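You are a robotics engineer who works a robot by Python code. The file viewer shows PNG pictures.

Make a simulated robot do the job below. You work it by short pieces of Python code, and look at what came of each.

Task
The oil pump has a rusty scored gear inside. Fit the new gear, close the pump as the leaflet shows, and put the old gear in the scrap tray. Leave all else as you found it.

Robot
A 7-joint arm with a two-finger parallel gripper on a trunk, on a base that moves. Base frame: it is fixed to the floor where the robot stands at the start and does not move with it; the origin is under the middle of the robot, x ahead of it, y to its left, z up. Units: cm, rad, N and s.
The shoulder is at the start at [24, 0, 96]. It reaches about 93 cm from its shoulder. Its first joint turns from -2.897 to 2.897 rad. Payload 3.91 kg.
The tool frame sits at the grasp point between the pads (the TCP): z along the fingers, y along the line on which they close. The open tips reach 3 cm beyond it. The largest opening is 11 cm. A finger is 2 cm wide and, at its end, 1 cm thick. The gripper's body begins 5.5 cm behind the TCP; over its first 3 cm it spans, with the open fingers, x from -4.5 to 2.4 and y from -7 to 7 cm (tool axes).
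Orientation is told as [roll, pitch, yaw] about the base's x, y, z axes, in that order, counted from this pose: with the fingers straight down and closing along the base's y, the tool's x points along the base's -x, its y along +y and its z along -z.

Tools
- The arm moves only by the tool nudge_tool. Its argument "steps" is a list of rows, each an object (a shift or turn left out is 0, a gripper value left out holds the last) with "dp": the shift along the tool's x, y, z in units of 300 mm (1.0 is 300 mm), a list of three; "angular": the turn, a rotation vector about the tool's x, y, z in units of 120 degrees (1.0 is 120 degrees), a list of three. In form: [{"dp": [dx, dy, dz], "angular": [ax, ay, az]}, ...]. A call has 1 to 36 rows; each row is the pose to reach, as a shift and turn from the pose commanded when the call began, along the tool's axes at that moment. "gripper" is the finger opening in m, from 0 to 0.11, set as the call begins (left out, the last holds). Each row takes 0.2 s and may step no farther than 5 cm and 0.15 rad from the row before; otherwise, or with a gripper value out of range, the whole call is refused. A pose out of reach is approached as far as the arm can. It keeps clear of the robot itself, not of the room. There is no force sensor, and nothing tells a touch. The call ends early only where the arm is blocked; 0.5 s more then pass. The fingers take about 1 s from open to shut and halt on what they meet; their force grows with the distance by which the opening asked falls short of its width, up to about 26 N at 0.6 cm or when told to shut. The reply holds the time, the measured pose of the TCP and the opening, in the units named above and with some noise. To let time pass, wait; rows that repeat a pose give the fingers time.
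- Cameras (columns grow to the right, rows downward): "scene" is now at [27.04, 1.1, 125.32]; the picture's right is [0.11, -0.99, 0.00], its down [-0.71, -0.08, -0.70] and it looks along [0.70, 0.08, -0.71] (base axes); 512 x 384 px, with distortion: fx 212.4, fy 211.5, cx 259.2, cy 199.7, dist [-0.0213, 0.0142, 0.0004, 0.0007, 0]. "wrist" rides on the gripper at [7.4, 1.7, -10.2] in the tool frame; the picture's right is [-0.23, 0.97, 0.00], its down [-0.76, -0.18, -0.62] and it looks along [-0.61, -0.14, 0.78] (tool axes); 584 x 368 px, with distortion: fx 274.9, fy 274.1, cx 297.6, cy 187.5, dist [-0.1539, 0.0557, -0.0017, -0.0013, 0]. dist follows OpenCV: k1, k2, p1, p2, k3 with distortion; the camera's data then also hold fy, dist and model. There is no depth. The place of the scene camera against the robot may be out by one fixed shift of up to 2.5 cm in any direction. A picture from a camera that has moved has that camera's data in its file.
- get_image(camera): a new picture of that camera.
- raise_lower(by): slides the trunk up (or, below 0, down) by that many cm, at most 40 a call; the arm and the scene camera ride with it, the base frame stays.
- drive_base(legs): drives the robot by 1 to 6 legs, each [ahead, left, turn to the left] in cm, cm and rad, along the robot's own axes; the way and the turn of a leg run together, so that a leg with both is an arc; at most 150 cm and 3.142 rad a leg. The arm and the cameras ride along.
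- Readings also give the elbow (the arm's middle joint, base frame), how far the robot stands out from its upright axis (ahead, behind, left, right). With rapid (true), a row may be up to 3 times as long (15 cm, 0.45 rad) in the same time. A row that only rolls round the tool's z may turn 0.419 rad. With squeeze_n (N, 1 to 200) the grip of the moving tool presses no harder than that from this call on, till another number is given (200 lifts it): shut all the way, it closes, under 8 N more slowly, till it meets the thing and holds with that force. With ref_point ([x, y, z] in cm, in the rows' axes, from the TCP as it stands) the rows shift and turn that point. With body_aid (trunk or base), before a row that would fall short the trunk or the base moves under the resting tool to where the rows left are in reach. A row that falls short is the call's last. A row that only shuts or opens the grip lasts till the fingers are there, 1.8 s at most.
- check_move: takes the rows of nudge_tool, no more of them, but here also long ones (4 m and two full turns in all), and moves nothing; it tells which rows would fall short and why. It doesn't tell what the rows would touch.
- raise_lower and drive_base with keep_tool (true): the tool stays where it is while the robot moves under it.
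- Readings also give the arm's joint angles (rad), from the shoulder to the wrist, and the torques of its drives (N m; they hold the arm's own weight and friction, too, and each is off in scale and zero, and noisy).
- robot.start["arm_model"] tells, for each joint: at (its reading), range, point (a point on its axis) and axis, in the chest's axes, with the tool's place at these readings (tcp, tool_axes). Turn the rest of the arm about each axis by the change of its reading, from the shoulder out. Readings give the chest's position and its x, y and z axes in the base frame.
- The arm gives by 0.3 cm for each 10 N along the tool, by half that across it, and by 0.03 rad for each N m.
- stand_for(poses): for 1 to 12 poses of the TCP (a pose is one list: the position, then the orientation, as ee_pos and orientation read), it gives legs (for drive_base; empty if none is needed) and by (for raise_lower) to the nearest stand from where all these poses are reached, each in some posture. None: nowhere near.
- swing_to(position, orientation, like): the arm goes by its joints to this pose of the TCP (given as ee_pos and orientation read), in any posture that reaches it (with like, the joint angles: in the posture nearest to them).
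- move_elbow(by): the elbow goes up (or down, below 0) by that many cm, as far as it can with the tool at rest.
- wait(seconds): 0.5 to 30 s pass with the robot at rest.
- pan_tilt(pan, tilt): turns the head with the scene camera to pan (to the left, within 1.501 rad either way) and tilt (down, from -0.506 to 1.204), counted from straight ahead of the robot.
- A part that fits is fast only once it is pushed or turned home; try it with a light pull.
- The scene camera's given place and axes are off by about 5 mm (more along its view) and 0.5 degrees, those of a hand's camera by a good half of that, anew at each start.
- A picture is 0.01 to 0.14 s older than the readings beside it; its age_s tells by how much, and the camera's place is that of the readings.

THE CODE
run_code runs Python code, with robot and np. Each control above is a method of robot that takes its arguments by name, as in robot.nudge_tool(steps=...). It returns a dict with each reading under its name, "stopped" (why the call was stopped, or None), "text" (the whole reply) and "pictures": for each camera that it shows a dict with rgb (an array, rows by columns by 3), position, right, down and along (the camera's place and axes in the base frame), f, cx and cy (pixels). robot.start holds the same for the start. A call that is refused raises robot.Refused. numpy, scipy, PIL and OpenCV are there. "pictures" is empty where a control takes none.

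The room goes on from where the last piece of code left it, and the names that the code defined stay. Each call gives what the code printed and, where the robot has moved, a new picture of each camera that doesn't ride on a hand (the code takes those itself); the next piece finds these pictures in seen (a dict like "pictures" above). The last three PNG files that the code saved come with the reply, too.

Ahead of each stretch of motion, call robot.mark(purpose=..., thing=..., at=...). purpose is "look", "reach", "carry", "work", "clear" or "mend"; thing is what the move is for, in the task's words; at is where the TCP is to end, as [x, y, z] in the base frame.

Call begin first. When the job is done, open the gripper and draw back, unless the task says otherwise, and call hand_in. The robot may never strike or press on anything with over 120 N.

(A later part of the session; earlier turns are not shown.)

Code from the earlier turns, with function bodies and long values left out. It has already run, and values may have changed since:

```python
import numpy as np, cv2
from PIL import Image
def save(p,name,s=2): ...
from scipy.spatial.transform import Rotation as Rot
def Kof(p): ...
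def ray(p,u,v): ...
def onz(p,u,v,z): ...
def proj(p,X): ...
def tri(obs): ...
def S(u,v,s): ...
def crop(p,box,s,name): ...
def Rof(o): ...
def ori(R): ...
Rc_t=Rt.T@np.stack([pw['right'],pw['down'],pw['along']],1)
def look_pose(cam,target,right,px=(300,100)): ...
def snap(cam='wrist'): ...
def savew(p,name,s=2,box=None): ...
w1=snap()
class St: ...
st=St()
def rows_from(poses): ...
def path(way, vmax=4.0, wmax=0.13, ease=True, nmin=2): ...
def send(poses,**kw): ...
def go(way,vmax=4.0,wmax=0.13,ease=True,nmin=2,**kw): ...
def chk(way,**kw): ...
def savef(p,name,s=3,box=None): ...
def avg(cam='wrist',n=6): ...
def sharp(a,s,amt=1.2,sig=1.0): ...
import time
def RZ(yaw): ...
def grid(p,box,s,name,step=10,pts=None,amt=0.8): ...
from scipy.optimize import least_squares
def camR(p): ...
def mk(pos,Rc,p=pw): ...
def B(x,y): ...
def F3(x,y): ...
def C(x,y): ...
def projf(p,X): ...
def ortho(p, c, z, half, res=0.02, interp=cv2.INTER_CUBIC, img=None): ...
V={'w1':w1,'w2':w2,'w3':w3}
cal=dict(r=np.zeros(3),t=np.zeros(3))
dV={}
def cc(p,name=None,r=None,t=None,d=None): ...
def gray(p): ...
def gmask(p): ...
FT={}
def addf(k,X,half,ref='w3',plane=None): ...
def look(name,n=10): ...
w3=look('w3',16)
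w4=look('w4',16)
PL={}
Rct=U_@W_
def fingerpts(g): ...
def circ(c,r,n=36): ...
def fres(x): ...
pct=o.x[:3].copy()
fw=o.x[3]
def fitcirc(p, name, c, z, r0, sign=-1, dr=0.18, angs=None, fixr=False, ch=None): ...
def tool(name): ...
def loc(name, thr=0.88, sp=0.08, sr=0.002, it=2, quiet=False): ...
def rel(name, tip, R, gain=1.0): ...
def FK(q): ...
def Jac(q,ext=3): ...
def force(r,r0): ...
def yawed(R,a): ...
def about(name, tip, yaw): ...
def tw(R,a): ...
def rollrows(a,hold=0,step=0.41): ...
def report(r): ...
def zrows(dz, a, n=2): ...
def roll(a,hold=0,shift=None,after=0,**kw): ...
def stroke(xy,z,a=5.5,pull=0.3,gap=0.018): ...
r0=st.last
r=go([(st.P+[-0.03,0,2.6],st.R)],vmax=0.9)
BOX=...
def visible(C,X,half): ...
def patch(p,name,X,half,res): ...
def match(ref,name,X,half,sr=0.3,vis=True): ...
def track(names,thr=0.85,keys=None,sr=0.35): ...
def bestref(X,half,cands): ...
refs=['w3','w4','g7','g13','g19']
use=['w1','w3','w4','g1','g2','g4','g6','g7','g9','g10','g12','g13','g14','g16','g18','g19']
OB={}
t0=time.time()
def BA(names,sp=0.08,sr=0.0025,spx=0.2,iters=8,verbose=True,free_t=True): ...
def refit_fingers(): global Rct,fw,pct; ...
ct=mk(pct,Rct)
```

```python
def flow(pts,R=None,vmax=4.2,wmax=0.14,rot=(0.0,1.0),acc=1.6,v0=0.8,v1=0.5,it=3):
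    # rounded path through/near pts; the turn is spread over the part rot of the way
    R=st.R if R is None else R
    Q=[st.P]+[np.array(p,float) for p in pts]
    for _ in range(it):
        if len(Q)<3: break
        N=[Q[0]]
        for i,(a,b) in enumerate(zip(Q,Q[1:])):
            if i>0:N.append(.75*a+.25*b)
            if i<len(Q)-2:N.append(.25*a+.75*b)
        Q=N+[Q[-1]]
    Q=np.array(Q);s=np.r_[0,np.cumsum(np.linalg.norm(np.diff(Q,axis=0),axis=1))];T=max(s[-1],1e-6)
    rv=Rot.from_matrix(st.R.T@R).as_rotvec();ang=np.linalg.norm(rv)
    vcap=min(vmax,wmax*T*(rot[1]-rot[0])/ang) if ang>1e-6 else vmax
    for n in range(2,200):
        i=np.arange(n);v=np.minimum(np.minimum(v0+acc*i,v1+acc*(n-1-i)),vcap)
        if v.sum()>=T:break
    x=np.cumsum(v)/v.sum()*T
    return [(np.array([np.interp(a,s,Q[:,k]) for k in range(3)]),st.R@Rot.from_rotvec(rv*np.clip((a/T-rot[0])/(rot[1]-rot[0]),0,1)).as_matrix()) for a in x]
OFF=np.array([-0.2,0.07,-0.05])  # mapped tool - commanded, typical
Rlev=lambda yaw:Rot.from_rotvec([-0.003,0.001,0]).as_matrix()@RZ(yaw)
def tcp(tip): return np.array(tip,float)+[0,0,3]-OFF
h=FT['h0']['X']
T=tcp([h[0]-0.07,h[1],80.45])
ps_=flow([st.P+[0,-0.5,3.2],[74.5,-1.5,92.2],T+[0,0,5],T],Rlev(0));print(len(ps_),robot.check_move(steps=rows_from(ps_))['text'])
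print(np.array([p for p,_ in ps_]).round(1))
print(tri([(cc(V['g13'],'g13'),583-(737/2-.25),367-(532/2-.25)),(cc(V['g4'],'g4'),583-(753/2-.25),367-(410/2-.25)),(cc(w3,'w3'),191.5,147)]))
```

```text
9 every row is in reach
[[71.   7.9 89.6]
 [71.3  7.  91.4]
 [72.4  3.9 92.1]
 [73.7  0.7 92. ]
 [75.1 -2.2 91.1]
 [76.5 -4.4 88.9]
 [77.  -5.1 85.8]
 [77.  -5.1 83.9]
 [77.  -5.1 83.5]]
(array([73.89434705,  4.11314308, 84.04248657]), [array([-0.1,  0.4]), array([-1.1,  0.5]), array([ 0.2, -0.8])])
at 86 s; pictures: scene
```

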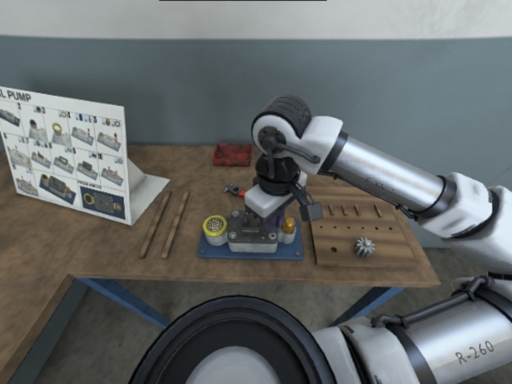

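```python
def loc(name,thr=0.88,sp=0.09,sr=0.003,it=2,quiet=False):
    if name not in dV:
        dV[name]=np.zeros(6)
    for i in range(it):
        track([name],thr,keys=[k for k in FT if FT[k].get('ok')],sr=0.45 if i==0 else 0.2)
        ks=[k for k in FT if (k,name) in OB and FT[k].get('ok') and not FT[k].get('dead')]
        X=np.array([FT[k]['X'] for k in ks]).reshape(-1,3);uv=np.array([OB[(k,name)][0] for k in ks]).reshape(-1,2)
        w=np.array([0.6 if k[0] in 'tc' else 1 for k in ks])[:,None]
        def f(d):
            e=((projf(cc(V[name],None,d=d),X)-uv)*w).ravel()/0.2
            e=np.sign(e)*np.sqrt(4*np.log1p((e/2)**2)+1e-12)
            return np.r_[e,d[:3]/sp,d[3:]/sr]
        def f0(d): return np.r_[((projf(cc(V[name],None,d=d),X)-uv)*w).ravel()/0.5,d[:3]/sp,d[3:]/sr]
        o=least_squares(f0,dV[name],x_scale=[.05]*3+[.002]*3,loss='soft_l1')
        o=least_squares(f,o.x,x_scale=[.05]*3+[.002]*3);dV[name]=o.x
    P,R=tool(name);tip=P+3*R[:,2]
    e=np.linalg.norm(projf(cc(V[name],name),X)-uv,axis=1)
    if not quiet: print(name,'n',len(ks),'med',np.median(e).round(2) if len(e) else None,'TIP',tip.round(3),'ori',ori(R).round(4),'tool-cmd',(P-V[name]['cmdP']).round(3),'tool-ee',(P-V[name]['ee']).round(2))
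    return tip,R
def look(name,n=12,locate=True):
    p=avg(n=n);V[name]=p;p['cmdP']=st.P.copy();p['cmdR']=st.R.copy();p['ee']=np.array(st.last['ee_pos']);p['eo']=np.array(st.last['orientation']);p['gap']=st.last['finger_gap'];p['q']=st.last['joint angles']
    dV.pop(name,None)
    if locate: return loc(name)
r=send(ps_)
look('b1')
grid(V['b1'],(265,100,335,170),14,'a.png');savef(V['b1'],'w.png',2)
```

```text
t 88.2 pos [76.8, -5.18, 83.53] err [-0.19 -0.1   0.03] [0.    0.    0.005] gap 0.96 stop None q [1.609, 1.649, -1.374, 2.234, -1.388, 1.679, -2.501] tau [0.62, 13.56, 8.66, -1.17, 0.0, -0.12, -0.02]
b1 n 9 med 0.09 TIP [76.699 -5.141 80.447] ori [-0.0028  0.0017  0.0046] tool-cmd [-0.288 -0.051 -0.053] tool-ee [-0.1   0.05 -0.08]
at 88 s; pictures: scene, a.png, w.png
```

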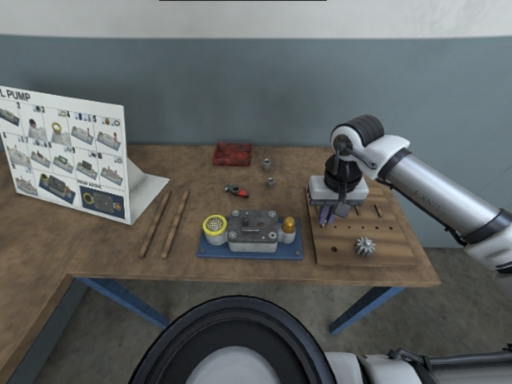

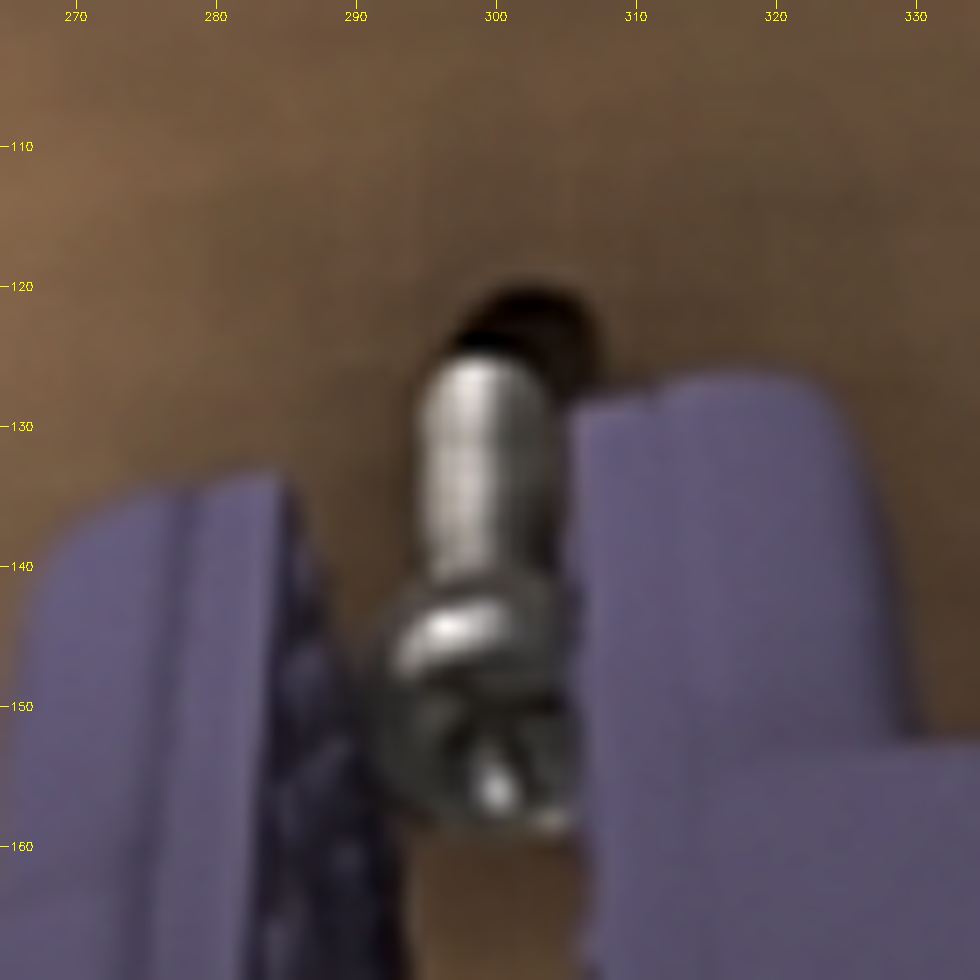

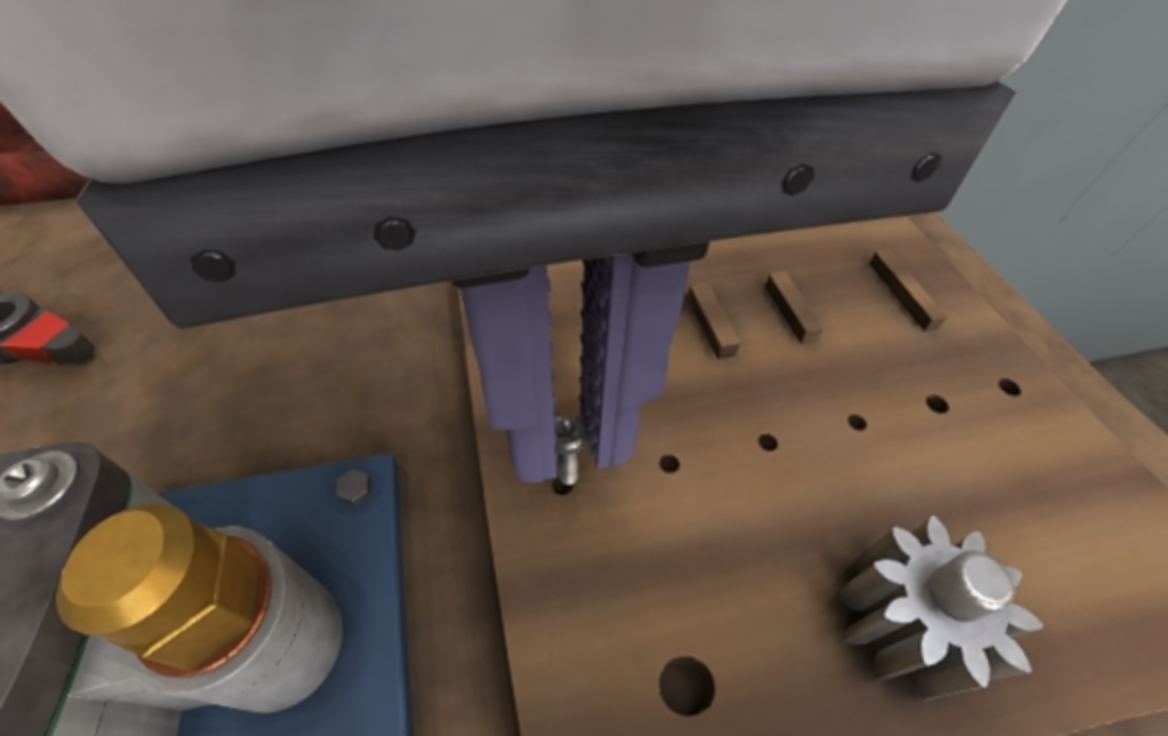

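```python
def FW(x,y,s=2): return (583-((x+.5)/s-.5),367-((y+.5)/s-.5))
cb=cc(V['b1'],'b1')
addf('boltBR',onz(cb,*FW(352,485),77.3),0.62,'b1','bo')
for x in np.arange(81,93,2.2):
    for y in(-0.8,1.4,3.6,5.8,8):
        X=np.array([x,y,PL['t']])
        if bestref(X,1.0,['b1']): addf(f'tb{x:.1f}_{y}',X,1.0,'b1','t')
use.append('b1');track(use,0.9);BA(use);refit_fingers()
for k,f in FT.items():
    if k[0] not in 'tc': print(k,f['X'].round(3),sum((k,n) in OB for n in use))
tip,R=loc('b1')
cb=cc(V['b1'],'b1')
HC={}
for k in('h1','h2','h3','h4'):
    c,r_,e=fitcirc(V['b1'],'b1',FT[k]['X'],PL['b'],0.3,sign=1,dr=0.15,ch=np.exp(gray(V['b1'])/60).astype(np.float32)*30);print(k,c.round(3),round(r_,3));HC[k]=c
c,r_,e=fitcirc(V['b1'],'b1',FT['h0']['X'],PL['b'],0.3,sign=1,dr=0.12,angs=np.arange(70,230,5),ch=np.exp(gray(V['b1'])/60).astype(np.float32)*30,fixr=True);print('h0',c,r_)
print('screw tip',tip+R@[-0.09,0.02,2.48])
```

```text
rot [-0.0058 -0.0017  0.0001] [0.0011 0.0019 0.0023] t [-0.054 -0.12  -0.085] [0.048 0.16  0.197] {'b': np.float64(77.485), 'bo': np.float64(77.324), 'c': np.float64(82.281), 't': np.float64(75.903)} [0.259 0.258 0.255 0.258]
[('w1', 41, 0.17), ('w3', 40, 0.11), ('w4', 20, 0.1), ('g1', 20, 0.07), ('g2', 20, 0.07), ('g4', 30, 0.07), ('g6', 20, 0.09), ('g7', 13, 0.18), ('g9', 20, 0.09), ('g10', 32, 0.06), ('g12', 19, 0.07), ('g13', 34, 0.1), ('g14', 21, 0.1), ('g16', 28, 0.08), ('g18', 30, 0.07), ('g19', 45, 0.08), ('b1', 16, 0.08)]
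pct [  7.512   1.696 -10.159   0.967   0.065] BA says [  7.556   1.681 -10.192]
dowF [70.584 10.169 82.174] 1
dowB [77.642 14.376 82.2  ] 0
idler [74.193 10.747 82.2  ] 0
boltFL [69.494 24.817 77.324] 9
boltFR [69.342  1.881 77.324] 13
h0 [76.853 -5.001 77.484] 12
h1 [76.79  -8.561 77.485] 13
h2 [ 76.772 -12.186  77.485] 9
h3 [ 76.734 -15.763  77.485] 9
h4 [ 76.697 -19.343  77.485] 9
h5 [ 76.648 -22.933  77.483] 9
big [70.3   -6.888 77.484] 9
red [88.843 16.278 77.539] 0
rock [90.318 18.645 77.672] 0
boltBR [78.373  1.809 77.3  ] 0
boltBL [78.666 24.788 77.3  ] 0
b1 n 9 med 0.06 TIP [76.695 -5.13  80.471] ori [-0.0027  0.0016  0.0047] tool-cmd [-0.291 -0.041 -0.029] tool-ee [-0.1   0.06 -0.06]
h1 [76.821 -8.559] 0.333
h2 [ 76.792 -12.159] 0.329
h3 [ 76.758 -15.768] 0.33
h4 [ 76.727 -19.379] 0.422
h0 [76.8233136  -4.92971979] 0.3
screw tip [76.78122454 -5.11631218 77.99038827]
at 88 s; pictures: none, as the robot has not moved
```

```python
HC['h0']=np.array([76.853,-4.955])
r=go([(st.P+[0.07,0.16,-0.4],st.R)],vmax=0.25,ease=False)
tip,R=look('b2');print('screw tip',tip+R@[-0.09,0.02,2.48])
grid(V['b2'],(275,110,325,165),16,'a.png')
```

```text
t 88.9 pos [76.99, -4.95, 83.02] err [-0.07 -0.03 -0.08] [ 0.002 -0.    -0.004] gap 0.96 stop None q [1.602, 1.646, -1.384, 2.236, -1.396, 1.672, -2.487] tau [-0.43, 13.92, 8.95, -1.21, 0.06, -0.04, 0.03]
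b2 n 16 med 0.11 TIP [76.845 -4.9   80.026] ori [-0.0019  0.0015 -0.0027] tool-cmd [-0.212  0.027 -0.074] tool-ee [-0.14  0.06  0.01]
screw tip [76.93123166 -4.88465895 77.5462701 ]
at 89 s; pictures: scene, a.png
```

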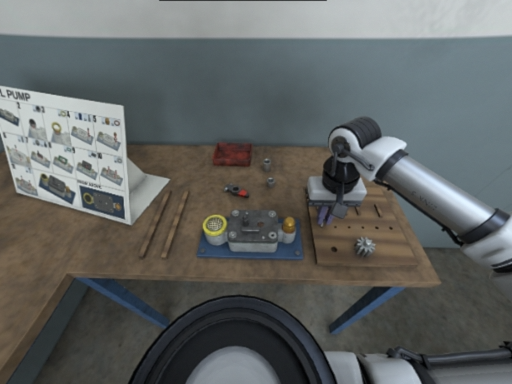

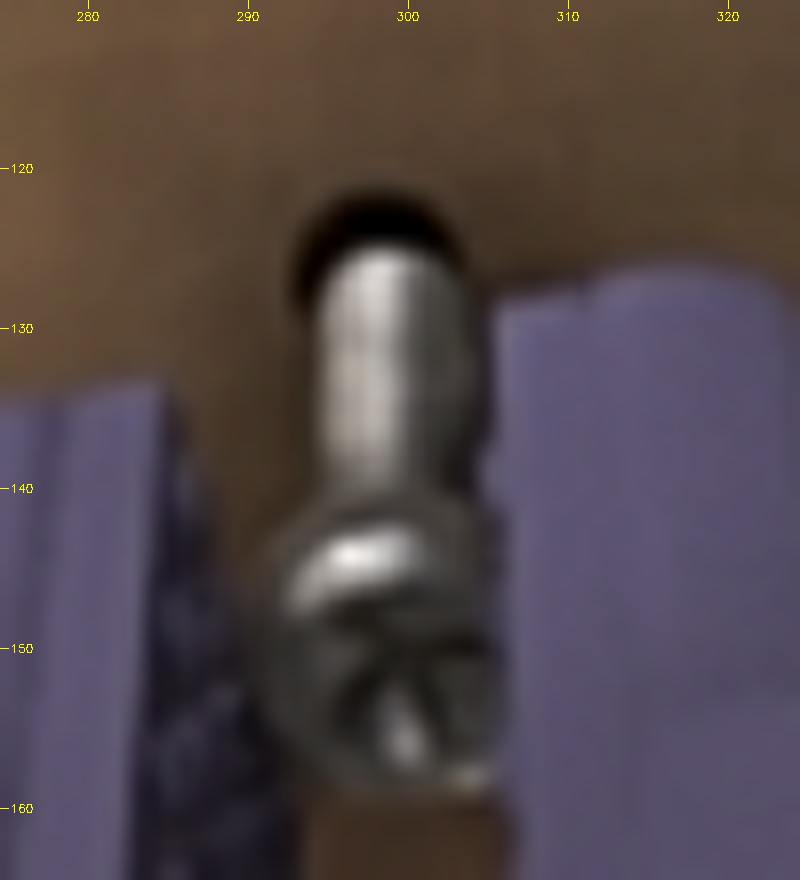

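```python
r0=r
r=send([(st.P+[-0.08,-0.06,-0.05],st.R),(st.P+[-0.08,-0.06,-0.2],st.R),(st.P+[-0.08,-0.06,-0.4],st.R)]);print(force(r,r0))
tip,R=look('b3');print('screw tip',tip+R@[-0.09,0.02,2.48])
grid(V['b3'],(275,110,325,165),16,'a.png')
```

```text
t 89.8 pos [76.87, -5.05, 82.61] err [-0.11 -0.07 -0.09] [ 0.     0.    -0.004] gap 0.96 stop None q [1.604, 1.642, -1.393, 2.239, -1.405, 1.667, -2.485] tau [0.52, 13.09, 8.76, -0.9, -0.04, -0.02, -0.03]
(array([-1. , -0.6, -1.2]), array([-3.41, -1.56, -1.95,  0.51, -0.98,  0.1 ]))
b3 n 15 med 0.12 TIP [76.782 -4.886 79.66 ] ori [-0.0019  0.0011 -0.0026] tool-cmd [-0.196  0.101 -0.04 ] tool-ee [-0.08  0.17  0.05]
screw tip [76.86962181 -4.87093664 77.17947256]
at 90 s; pictures: scene, a.png
```

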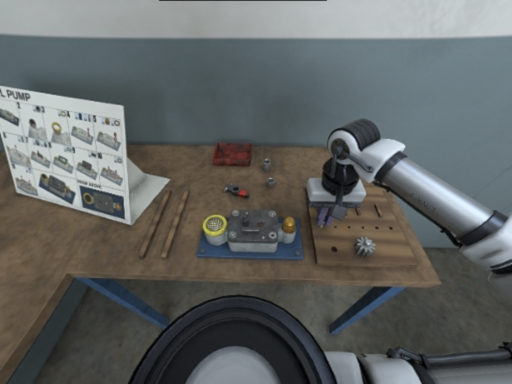

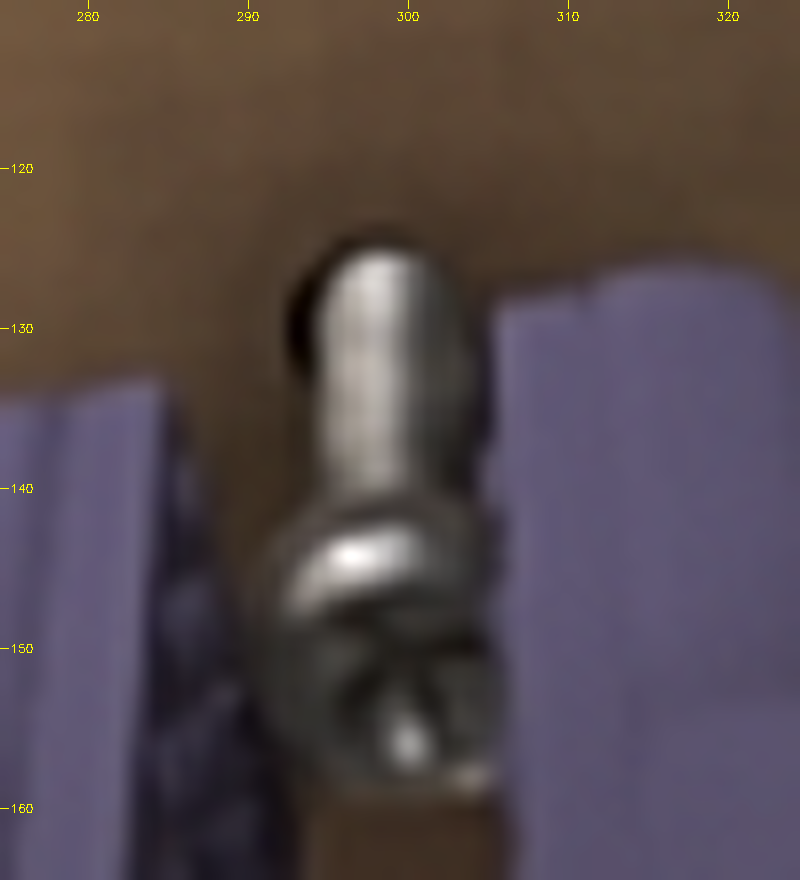

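```python
r0=r
r=send([(st.P+[0,-0.1,0],st.R),(st.P+[0,-0.1,-0.1],st.R),(st.P+[0,-0.1,-0.25],st.R),(st.P+[0,-0.1,-0.45],st.R)]);print(force(r,r0))
tip,R=look('b4');print('screw tip',tip+R@[-0.09,0.02,2.48])
grid(V['b4'],(275,110,325,165),16,'a.png')
```

```text
t 90.9 pos [77.01, -5.12, 82.14] err [ 0.03 -0.04 -0.11] [ 0.     0.    -0.004] gap 0.96 stop None q [1.606, 1.635, -1.403, 2.241, -1.415, 1.662, -2.489] tau [0.48, 13.39, 8.86, -0.41, -0.06, -0.06, -0.02]
(array([-0.9,  0.5,  1. ]), array([-1.25,  0.92,  0.22, -0.31, -0.28, -0.03]))
b4 n 13 med 0.13 TIP [76.797 -5.002 79.202] ori [-0.0021  0.0027 -0.003 ] tool-cmd [-0.177  0.086 -0.049] tool-ee [-0.21  0.12  0.06]
screw tip [76.87984534 -4.98713919 76.7212289 ]
at 91 s; pictures: scene, a.png
```

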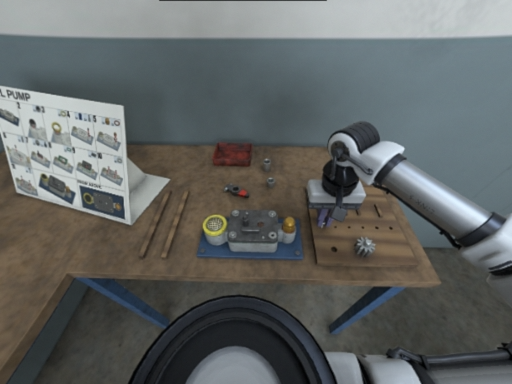

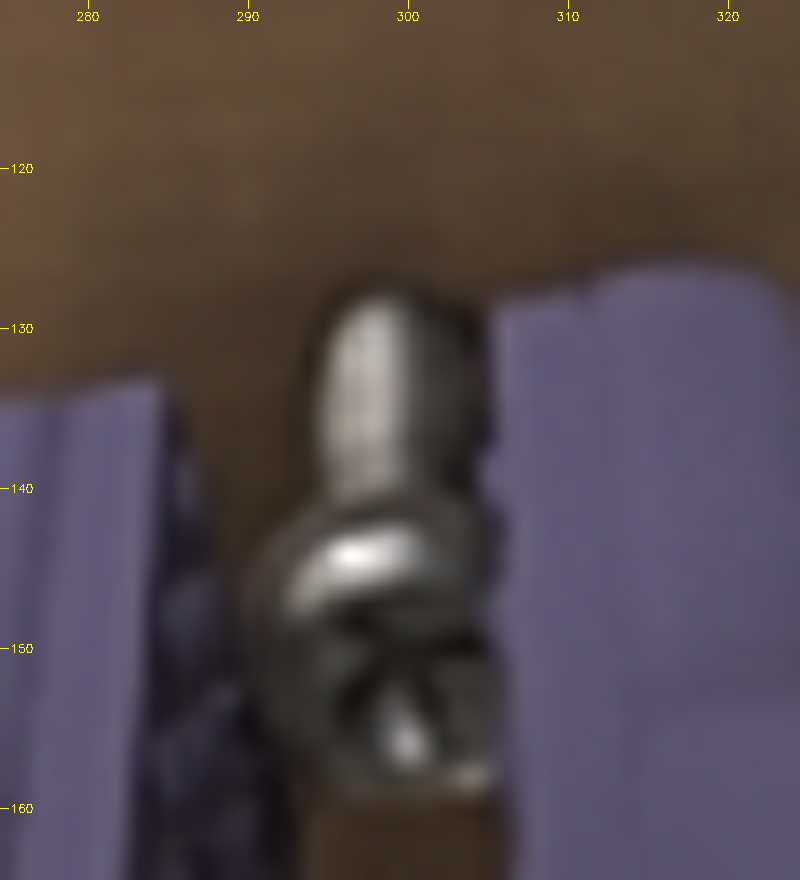

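```python
r0=r
r=go([(st.P+[-0.02,0.02,-0.45],st.R)],vmax=0.25,ease=False);print(force(r,r0))
look('b5')
robot.mark(purpose='clear',thing='cover screw',at=[float(x) for x in st.P])
r=send([(st.P,st.R)],gripper=0.02)
look('b6')
Image.fromarray(np.hstack([grid(V[n],(275,115,325,170),14,None) for n in('b5','b6')])).save('a.png')
```

```text
t 91.6 pos [76.89, -5.06, 81.67] err [-0.07  0.   -0.13] [ 0.002 -0.    -0.003] gap 0.96 stop None q [1.606, 1.63, -1.414, 2.243, -1.426, 1.656, -2.489] tau [0.57, 13.26, 8.88, -0.58, -0.06, -0.06, 0.02]
(array([ 0.3, -0.2, -0.2]), array([ 0.2 , -0.3 , -0.03,  0.13,  0.02, -0.03]))
b5 n 9 med 0.07 TIP [76.805 -4.998 78.705] ori [-0.0028  0.0003 -0.0035] tool-cmd [-0.156  0.072 -0.095] tool-ee [-0.08  0.07  0.04]
t 92.4 pos [76.89, -5.06, 81.68] err [-0.07  0.   -0.12] [ 0.002 -0.    -0.004] gap 1.95 stop None q [1.606, 1.63, -1.414, 2.243, -1.426, 1.656, -2.489] tau [0.19, 13.58, 8.67, -0.54, 0.01, -0.04, 0.01]
b6 n 8 med 0.12 TIP [76.801 -4.994 78.71 ] ori [-0.0027  0.0004 -0.0036] tool-cmd [-0.159  0.075 -0.09 ] tool-ee [-0.09  0.07  0.03]
at 92 s; pictures: scene, a.png
```

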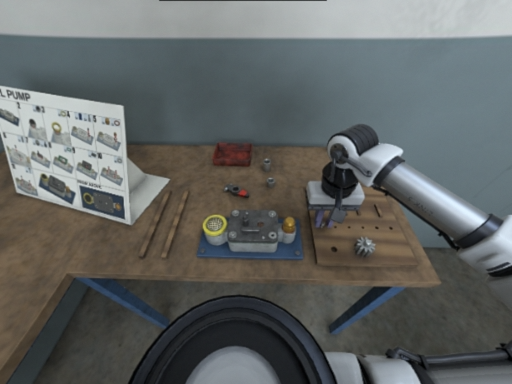

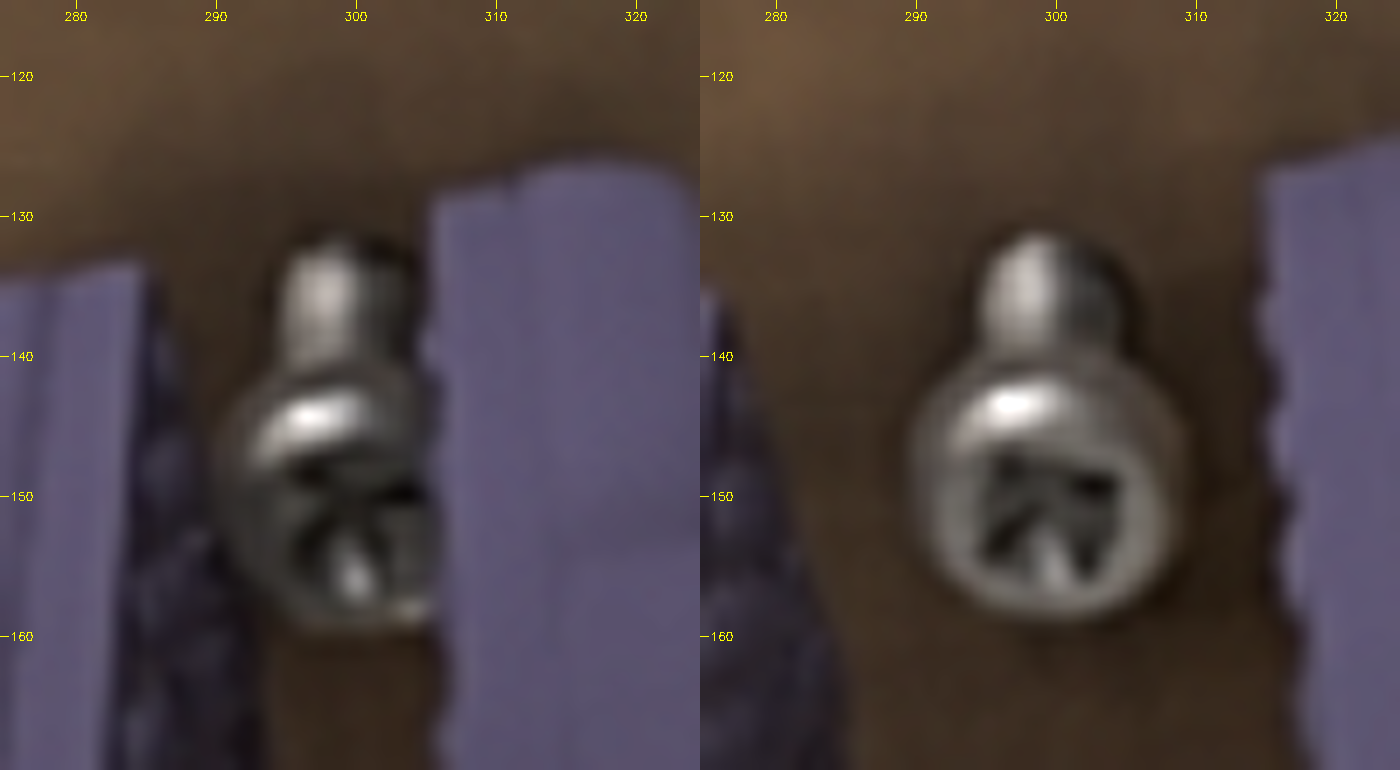

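```python
def fitwasher(c0,views,z0=82.5):
    for it in range(2):
        obs=[]
        for n in views:
            c,r_,e=fitcirc(V[n],n,c0,z0,0.91,dr=0.15);obs.append((cc(V[n],n),*projf(cc(V[n],n),[*c,z0])))
        X,e=tri(obs);c0=X[:2];z0=X[2]
    return X,e
for k,c,vs in[('FR',(70.85,8.1),['w1','w3','w4','g7']),('FL',(70.9,17.1),['w1','w3','w4','g1','g4']),('BR',(77.05,8.05),['w3','w4','g13']),('BL',(77.1,17.05),['w1','w3','w4','g1'])]:
    print(k,fitwasher(c,vs))
def og(n,c,z,half,res,step=1.0,amt=0.6,marks=()):
    q=cc(V[n],n);im=np.ascontiguousarray(ortho(q,c,z,half,res,img=sharp(V[n]['rgb'],1,amt)));hx,hy=(half,half) if np.isscalar(half) else half
    nx=int(round(hx/res));ny=int(round(hy/res))
    for x in np.arange(np.ceil((c[0]-hx)/step)*step,c[0]+hx,step):
        Y=int(round(nx-(x-c[0])/res));cv2.line(im,(0,Y),(10,Y),(255,255,0),1);cv2.putText(im,f'{x:g}',(12,Y+4),0,.4,(255,255,0),1)
    for y in np.arange(np.ceil((c[1]-hy)/step)*step,c[1]+hy,step):
        X=int(round(ny-(y-c[1])/res));cv2.line(im,(X,0),(X,10),(255,255,0),1);cv2.putText(im,f'{y:g}',(X-8,22),0,.4,(255,255,0),1)
    for m in marks: cv2.circle(im,(int(round(ny-(m[1]-c[1])/res)),int(round(nx-(m[0]-c[0])/res))),1,(255,0,0),-1)
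    return im
Image.fromarray(np.vstack([np.hstack([og(n,(74,12.6),z,(4.8,6.2),0.02) for n in('w3','w4','g13')]) for z in(82.28,83.4)])).save('a.png')
```

```text
FR (array([70.85438969,  8.09385461, 82.47070925]), [array([-0.1,  0.1]), array([0.3, 0. ]), array([-0.1, -0.3]), array([0. , 0.2])])
FL (array([70.9211181 , 17.09453441, 82.4876758 ]), [array([0., 0.]), array([-0. ,  0.2]), array([-0.1, -0.2]), array([-0. , -0.2]), array([0. , 0.2])])
BR (array([77.0579158 ,  8.03145325, 82.47209639]), [array([ 0.1, -0. ]), array([-0.2,  0. ]), array([0. , 0.1])])
BL (array([77.11545376, 17.03992307, 82.48958145]), [array([0. , 0.1]), array([-0.1, -0.1]), array([ 0.1, -0.1]), array([ 0., -0.])])
at 92 s; pictures: a.png
```

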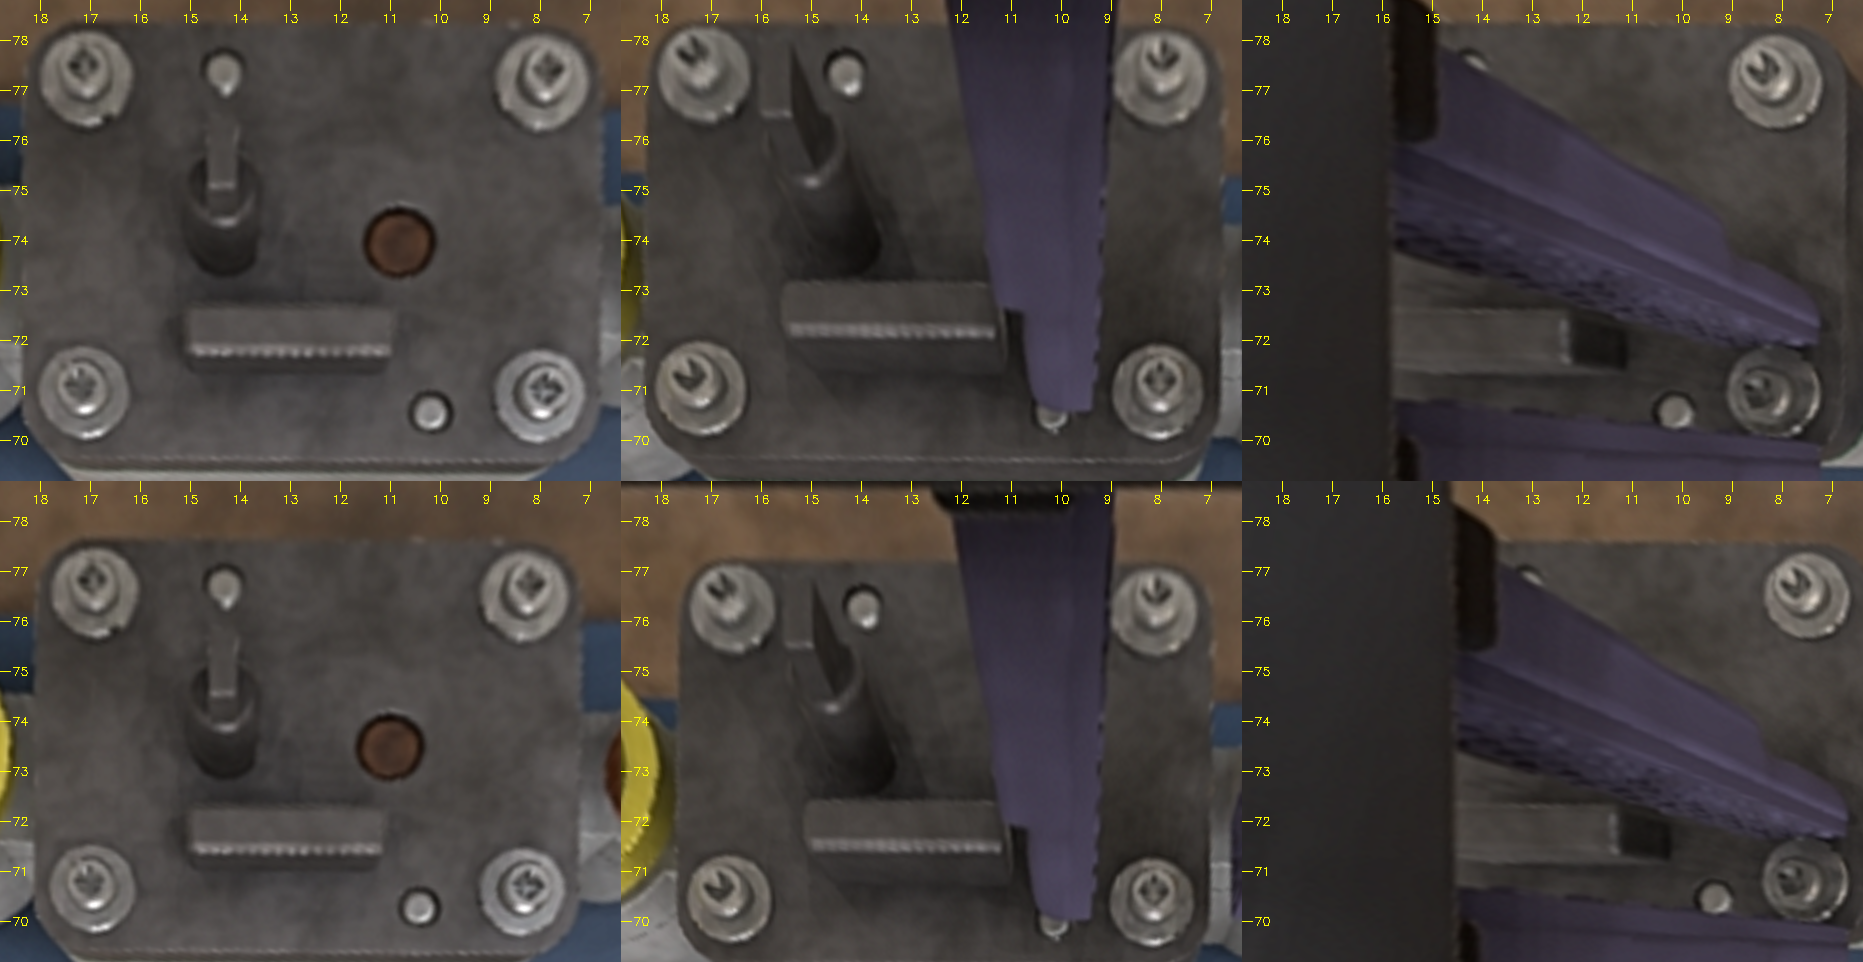

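```python
SC={'FR':(70.854,8.094),'FL':(70.921,17.095),'BR':(77.058,8.031),'BL':(77.115,17.04)};ZW=82.48
st.yaw=0.0
def rows_from(poses):
    rows=[];prev=np.zeros(3)
    for P,R in poses:
        rv=Rot.from_matrix(st.R.T@R).as_rotvec();n=np.linalg.norm(rv)
        if n>1e-6:
            rv=min([rv*(1+k*2*np.pi/n) for k in(-1,0,1)],key=lambda v:np.linalg.norm(v-prev))
        prev=rv
        rows.append({'dp':[float(x) for x in st.R.T@(np.array(P)-st.P)/30],'angular':[float(x) for x in rv/np.radians(120)]})
    return rows
def flowy(pts,yaw=None,vmax=4.2,wmax=0.14,rot=(0.,1.),**kw):
    yaw=st.yaw if yaw is None else yaw
    pl=flow(pts,st.R,vmax=vmax,**kw);n=len(pl);ang=abs(yaw-st.yaw)
    def prof(n):
        i0,i1=int(round(rot[0]*n)),int(round(rot[1]*n));w=np.zeros(n);w[i0:i1]=1
        if i1-i0>=4:w[i0]=w[i1-1]=.45
        return w/max(w.sum(),1e-9)
    while ang*prof(n).max()>wmax or prof(n).sum()<.5:
        vmax*=0.96;pl=flow(pts,st.R,vmax=vmax,**kw);n=len(pl)
    ys=st.yaw+(yaw-st.yaw)*np.cumsum(prof(n))
    return [(p,Rlev(y)) for (p,_),y in zip(pl,ys)]
def move(pts,yaw=None,check=False,fk={},**kw):
    yaw=st.yaw if yaw is None else yaw
    fk=dict(fk)
    if kw.get('rapid'): fk.setdefault('wmax',0.40)
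    pl=flowy(pts,yaw,**fk)
    if check:
        print(len(pl),robot.check_move(steps=rows_from(pl))['text']);print(np.array([p for p,_ in pl]).round(1).tolist());return
    r=send(pl,**kw);st.yaw=yaw;return r
_roll=roll
def roll(a,**kw):
    r=_roll(a,**kw);st.yaw+=a;return r
OFF=np.array([-0.2,0.06,-0.07])
T=tcp([*SC['BR'],82.62])
pts=[st.P+[0,0,6],[76.5,-1,90.3],T+[0,0,4.5],T]
move(pts,-4.7,check=True,rapid=True,fk=dict(rot=(0.1,0.88)))
```

```text
17 every row is in reach
[[77.0, -5.1, 82.5], [77.0, -5.1, 84.0], [77.0, -5.0, 85.4], [76.9, -4.8, 86.8], [76.9, -4.2, 88.0], [76.7, -3.1, 89.0], [76.7, -1.8, 89.6], [76.7, -0.5, 90.0], [76.7, 0.9, 90.2], [76.8, 2.3, 90.2], [76.9, 3.8, 90.2], [77.0, 5.2, 90.1], [77.1, 6.5, 89.8], [77.2, 7.6, 88.9], [77.3, 8.0, 87.6], [77.3, 8.0, 86.2], [77.3, 8.0, 85.7]]
at 92 s; pictures: scene
```

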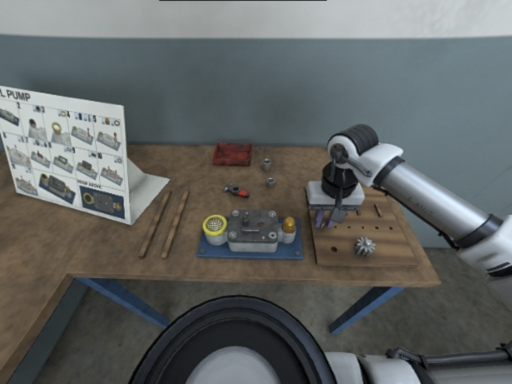

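```python
robot.mark(purpose='reach',thing='cover screw',at=[float(x) for x in T])
r=move(pts,-4.7,rapid=True,fk=dict(rot=(0.1,0.88)),gripper=0.0175)
tip,R=look('r1')
grid(V['r1'],(255,110,340,175),12,'a.png')
print(robot.check_move(steps=rollrows(5.6))['text'])
```

```text
t 96.3 pos [77.15, 8.15, 85.65] err [-0.11  0.18 -0.04] [ 0.001 -0.     0.001] gap 1.73 stop None q [1.351, 1.895, -1.381, 2.328, -1.204, 1.485, 2.552] tau [0.25, 11.59, 7.63, -3.21, -0.06, -0.11, -0.04]
r1 n 30 med 0.21 TIP [77.036  8.075 82.663] ori [2.200e-03 1.000e-03 1.582e+00] tool-cmd [-0.216  0.107 -0.027] tool-ee [-0.11 -0.07  0.01]
every row is in reach
at 96 s; pictures: scene, a.png
```

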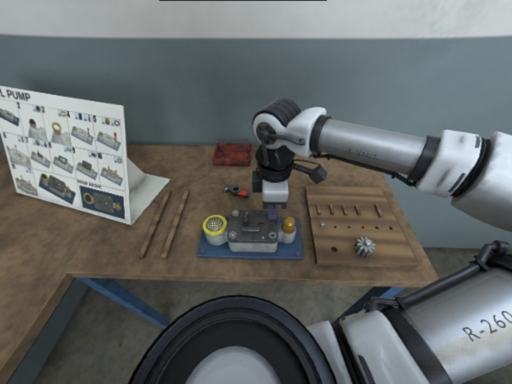

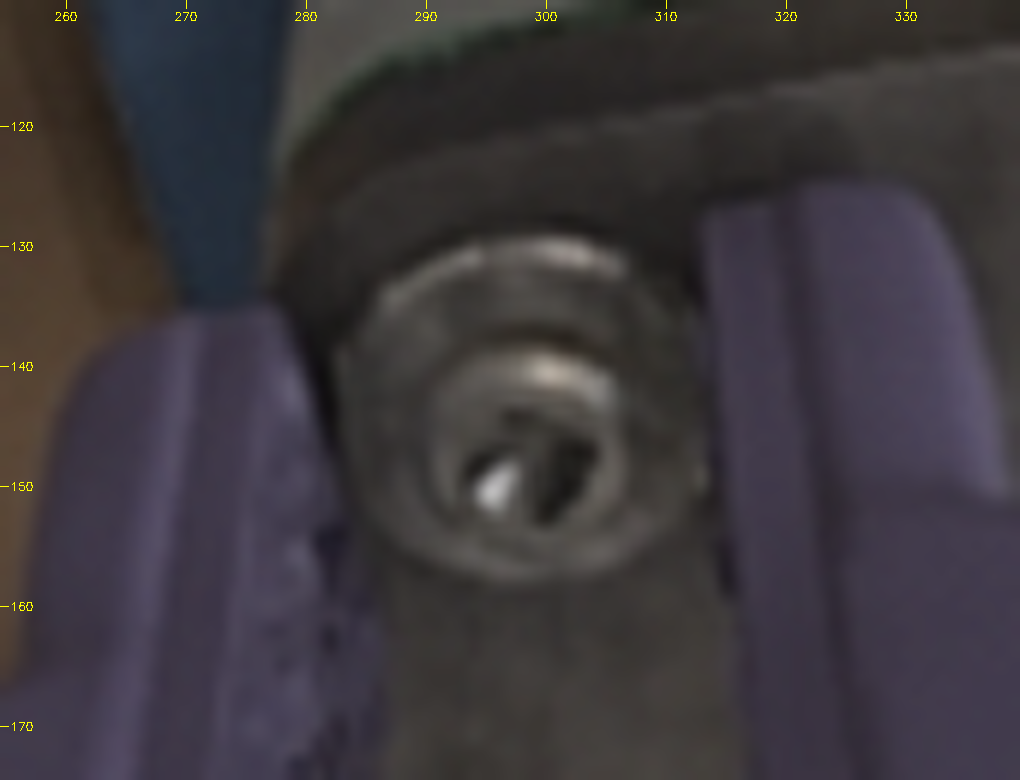

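```python
r0=send([(st.P+[0,-0.04,-0.1],st.R)])
robot.mark(purpose='work',thing='cover screw',at=[float(x) for x in st.P])
base=st.P.copy()
r=roll(5.6,hold=2,shift=[0,0,0.03],gripper=0.0);print(force(r,r0))
tip,R=look('r2')
Image.fromarray(np.hstack([grid(V[n],(275,115,325,175),12,None) for n in('r1','r2','g10')])).save('a.png')
```

```text
t 96.7 pos [77.16, 8.14, 85.61] err [-0.1   0.21  0.02] [ 0.001 -0.     0.001] gap 1.73 stop None q [1.351, 1.895, -1.382, 2.328, -1.206, 1.484, 2.552] tau [0.22, 11.73, 7.25, -2.02, 0.03, -0.12, 0.0]
t 101.2 pos [77.12, 7.93, 85.64] err [-0.14 -0.    0.02] [0.006 0.    0.004] gap 0.97 stop None q [1.285, 1.614, -1.271, 2.328, -1.326, 1.758, -2.971] tau [-0.14, 13.41, 6.96, -0.73, -0.19, 0.09, 0.01]
(array([-2.8, -0.2,  1.9]), array([-2.4 ,  2.34,  0.01, -1.42, -0.57, -0.14]))
r2 n 41 med 0.12 TIP [77.026  7.999 82.706] ori [ 0.0043 -0.0016  0.9042] tool-cmd [-0.225  0.057  0.086] tool-ee [-0.09  0.06  0.07]
at 101 s; pictures: scene, a.png
```

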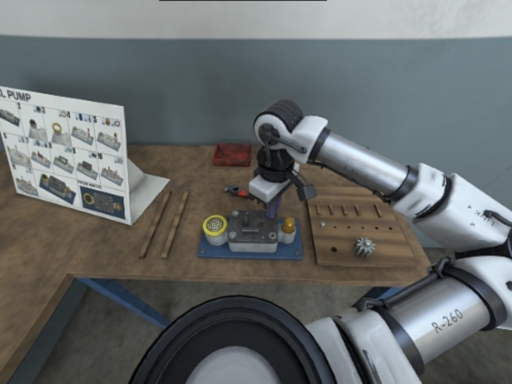

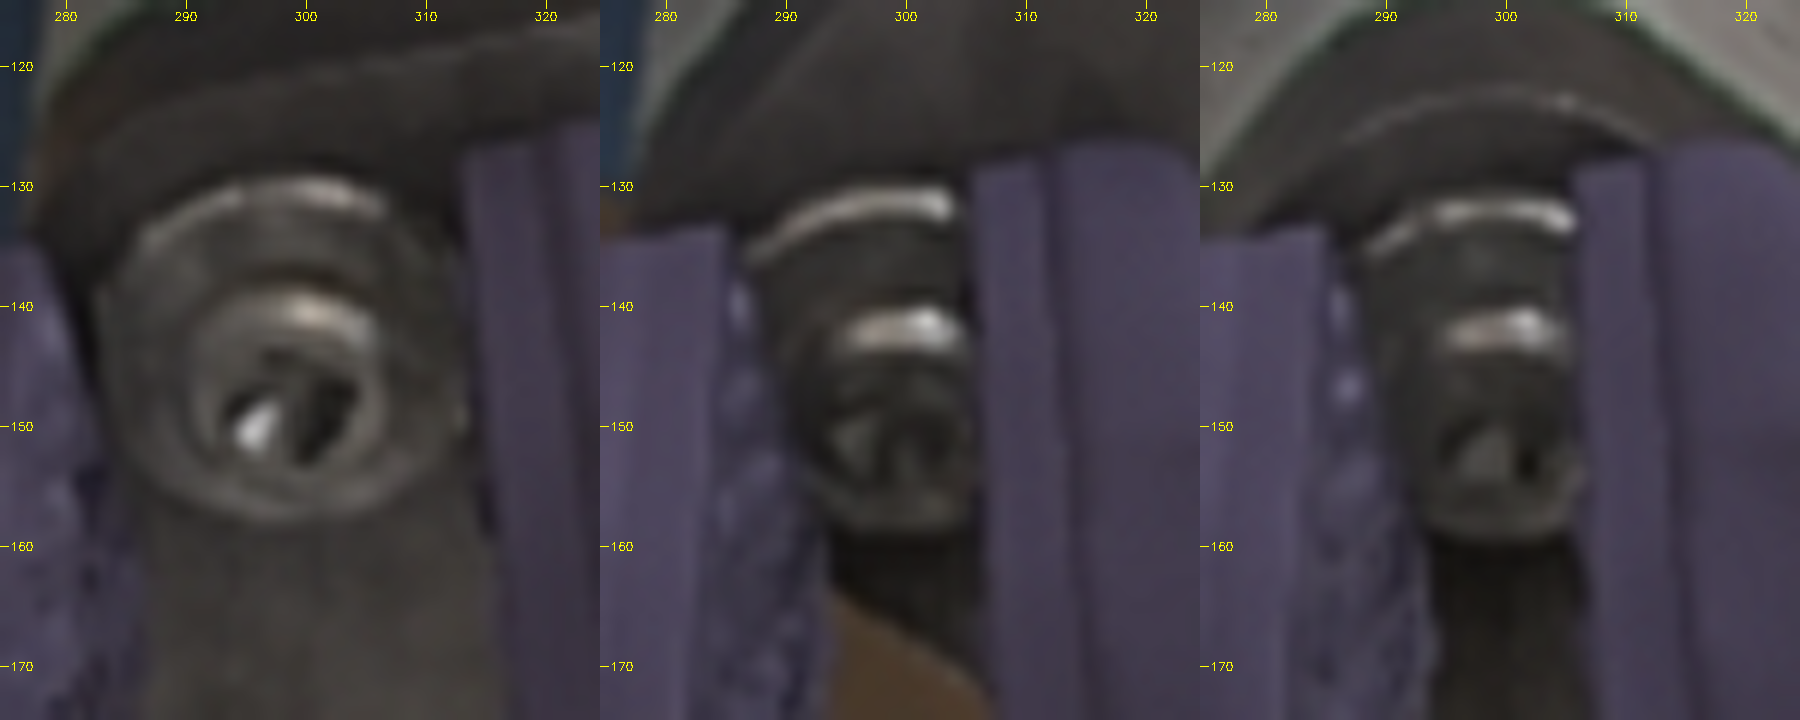

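```python
def unscrew(xy,turned,n,a=5.6,gap=0.0175,zb=85.55):
    for i in range(n):
        z=max(zb+0.13,zb+turned*0.0143)
        r0=roll(-a,hold=1,shift=np.array([xy[0],xy[1],z])-st.P,gripper=gap)
        r=roll(a,hold=2,shift=[0,0,0.06],after=0.35 if i==n-1 else 0,gripper=0.0);turned+=a
        print('  turned',round(turned,1),'F',force(r,r0)[0],'rise',round(r['ee_pos'][2]-r0['ee_pos'][2],2))
        if r['finger_gap']<0.75 or r['finger_gap']>1.2 or r['stopped']: print('check!');break
    return turned
turned=unscrew(base[:2],5.6,5)
tip,R=look('r3')
Image.fromarray(np.hstack([grid(V[n],(275,115,325,175),12,None) for n in('r3','g18')])).save('a.png')
```

```text
t 105.3 pos [77.21, 7.95, 85.72] err [-0.05  0.02  0.04] [ 0.004 -0.002 -0.001] gap 1.75 stop None q [1.353, 1.876, -1.375, 2.328, -1.216, 1.497, 2.553] tau [0.27, 11.67, 8.02, -2.54, -0.06, -0.07, -0.07]
t 109.7 pos [77.08, 8.07, 85.76] err [-0.18  0.14  0.02] [0.003 0.002 0.006] gap 0.99 stop None q [1.279, 1.6, -1.265, 2.328, -1.333, 1.772, -2.967] tau [-0.16, 12.47, 7.29, -0.87, -0.03, 0.11, 0.01]
  turned 11.2 F [-3.4  0.6 -0.1] rise 0.04
t 113.9 pos [77.15, 8.12, 85.63] err [-0.11  0.19 -0.08] [ 0.004 -0.001 -0.001] gap 1.76 stop None q [1.361, 1.92, -1.391, 2.33, -1.197, 1.457, 2.541] tau [0.24, 11.46, 8.23, -3.18, -0.06, 0.07, 0.0]
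t 118.4 pos [77.19, 8.03, 85.7] err [-0.07  0.1  -0.07] [0.005 0.002 0.006] gap 0.97 stop None q [1.288, 1.632, -1.272, 2.327, -1.316, 1.744, -2.976] tau [0.84, 12.63, 8.32, -1.67, -0.01, 0.17, -0.03]
  turned 16.8 F [-4.1 -1.   2.7] rise 0.07
t 122.5 pos [77.21, 8.04, 85.68] err [-0.05  0.11 -0.11] [ 0.005 -0.002 -0.003] gap 1.76 stop None q [1.356, 1.894, -1.379, 2.33, -1.208, 1.482, 2.552] tau [0.27, 11.61, 7.78, -2.68, -0.08, -0.06, -0.05]
t 126.9 pos [77.15, 8.04, 85.69] err [-0.11  0.11 -0.16] [ 0.003  0.001 -0.   ] gap 0.96 stop None q [1.283, 1.607, -1.269, 2.33, -1.332, 1.763, -2.962] tau [0.5, 13.23, 8.7, -1.12, -0.17, 0.03, -0.05]
  turned 22.4 F [-4.2 -0.3  5.5] rise 0.01
t 131.2 pos [77.02, 8.0, 85.85] err [-0.24  0.07 -0.02] [ 0.003 -0.004 -0.001] gap 1.78 stop None q [1.351, 1.873, -1.372, 2.328, -1.218, 1.503, 2.557] tau [-0.54, 11.6, 7.79, -2.51, -0.08, -0.02, -0.04]
t 135.8 pos [77.17, 7.87, 85.83] err [-0.09 -0.06 -0.1 ] [0.002 0.002 0.005] gap 0.97 stop None q [1.276, 1.592, -1.253, 2.327, -1.332, 1.787, -2.962] tau [1.31, 12.64, 8.37, -1.52, -0.29, 0.47, -0.05]
  turned 28.0 F [-3.9 -3.6  3.8] rise -0.02
t 140.1 pos [77.2, 7.87, 85.8] err [-0.06 -0.06 -0.15] [ 0.001 -0.004 -0.008] gap 1.77 stop None q [1.36, 1.913, -1.382, 2.328, -1.197, 1.468, 2.55] tau [0.66, 12.21, 8.49, -2.64, 0.11, -0.09, 0.04]
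t 144.9 pos [77.23, 8.0, 86.42] err [-0.03  0.07  0.06] [ 0.004 -0.001 -0.   ] gap 0.96 stop None q [1.283, 1.618, -1.251, 2.325, -1.314, 1.766, -2.964] tau [0.32, 13.68, 8.44, -1.78, 0.09, 0.03, 0.0]
  turned 33.6 F [-2.2  0.   2.2] rise 0.62
r3 n 40 med 0.15 TIP [77.041  8.034 83.355] ori [ 0.0016 -0.0028  0.901 ] tool-cmd [-0.218  0.093 -0.006] tool-ee [-0.19  0.02 -0.07]
at 145 s; pictures: scene, a.png
```

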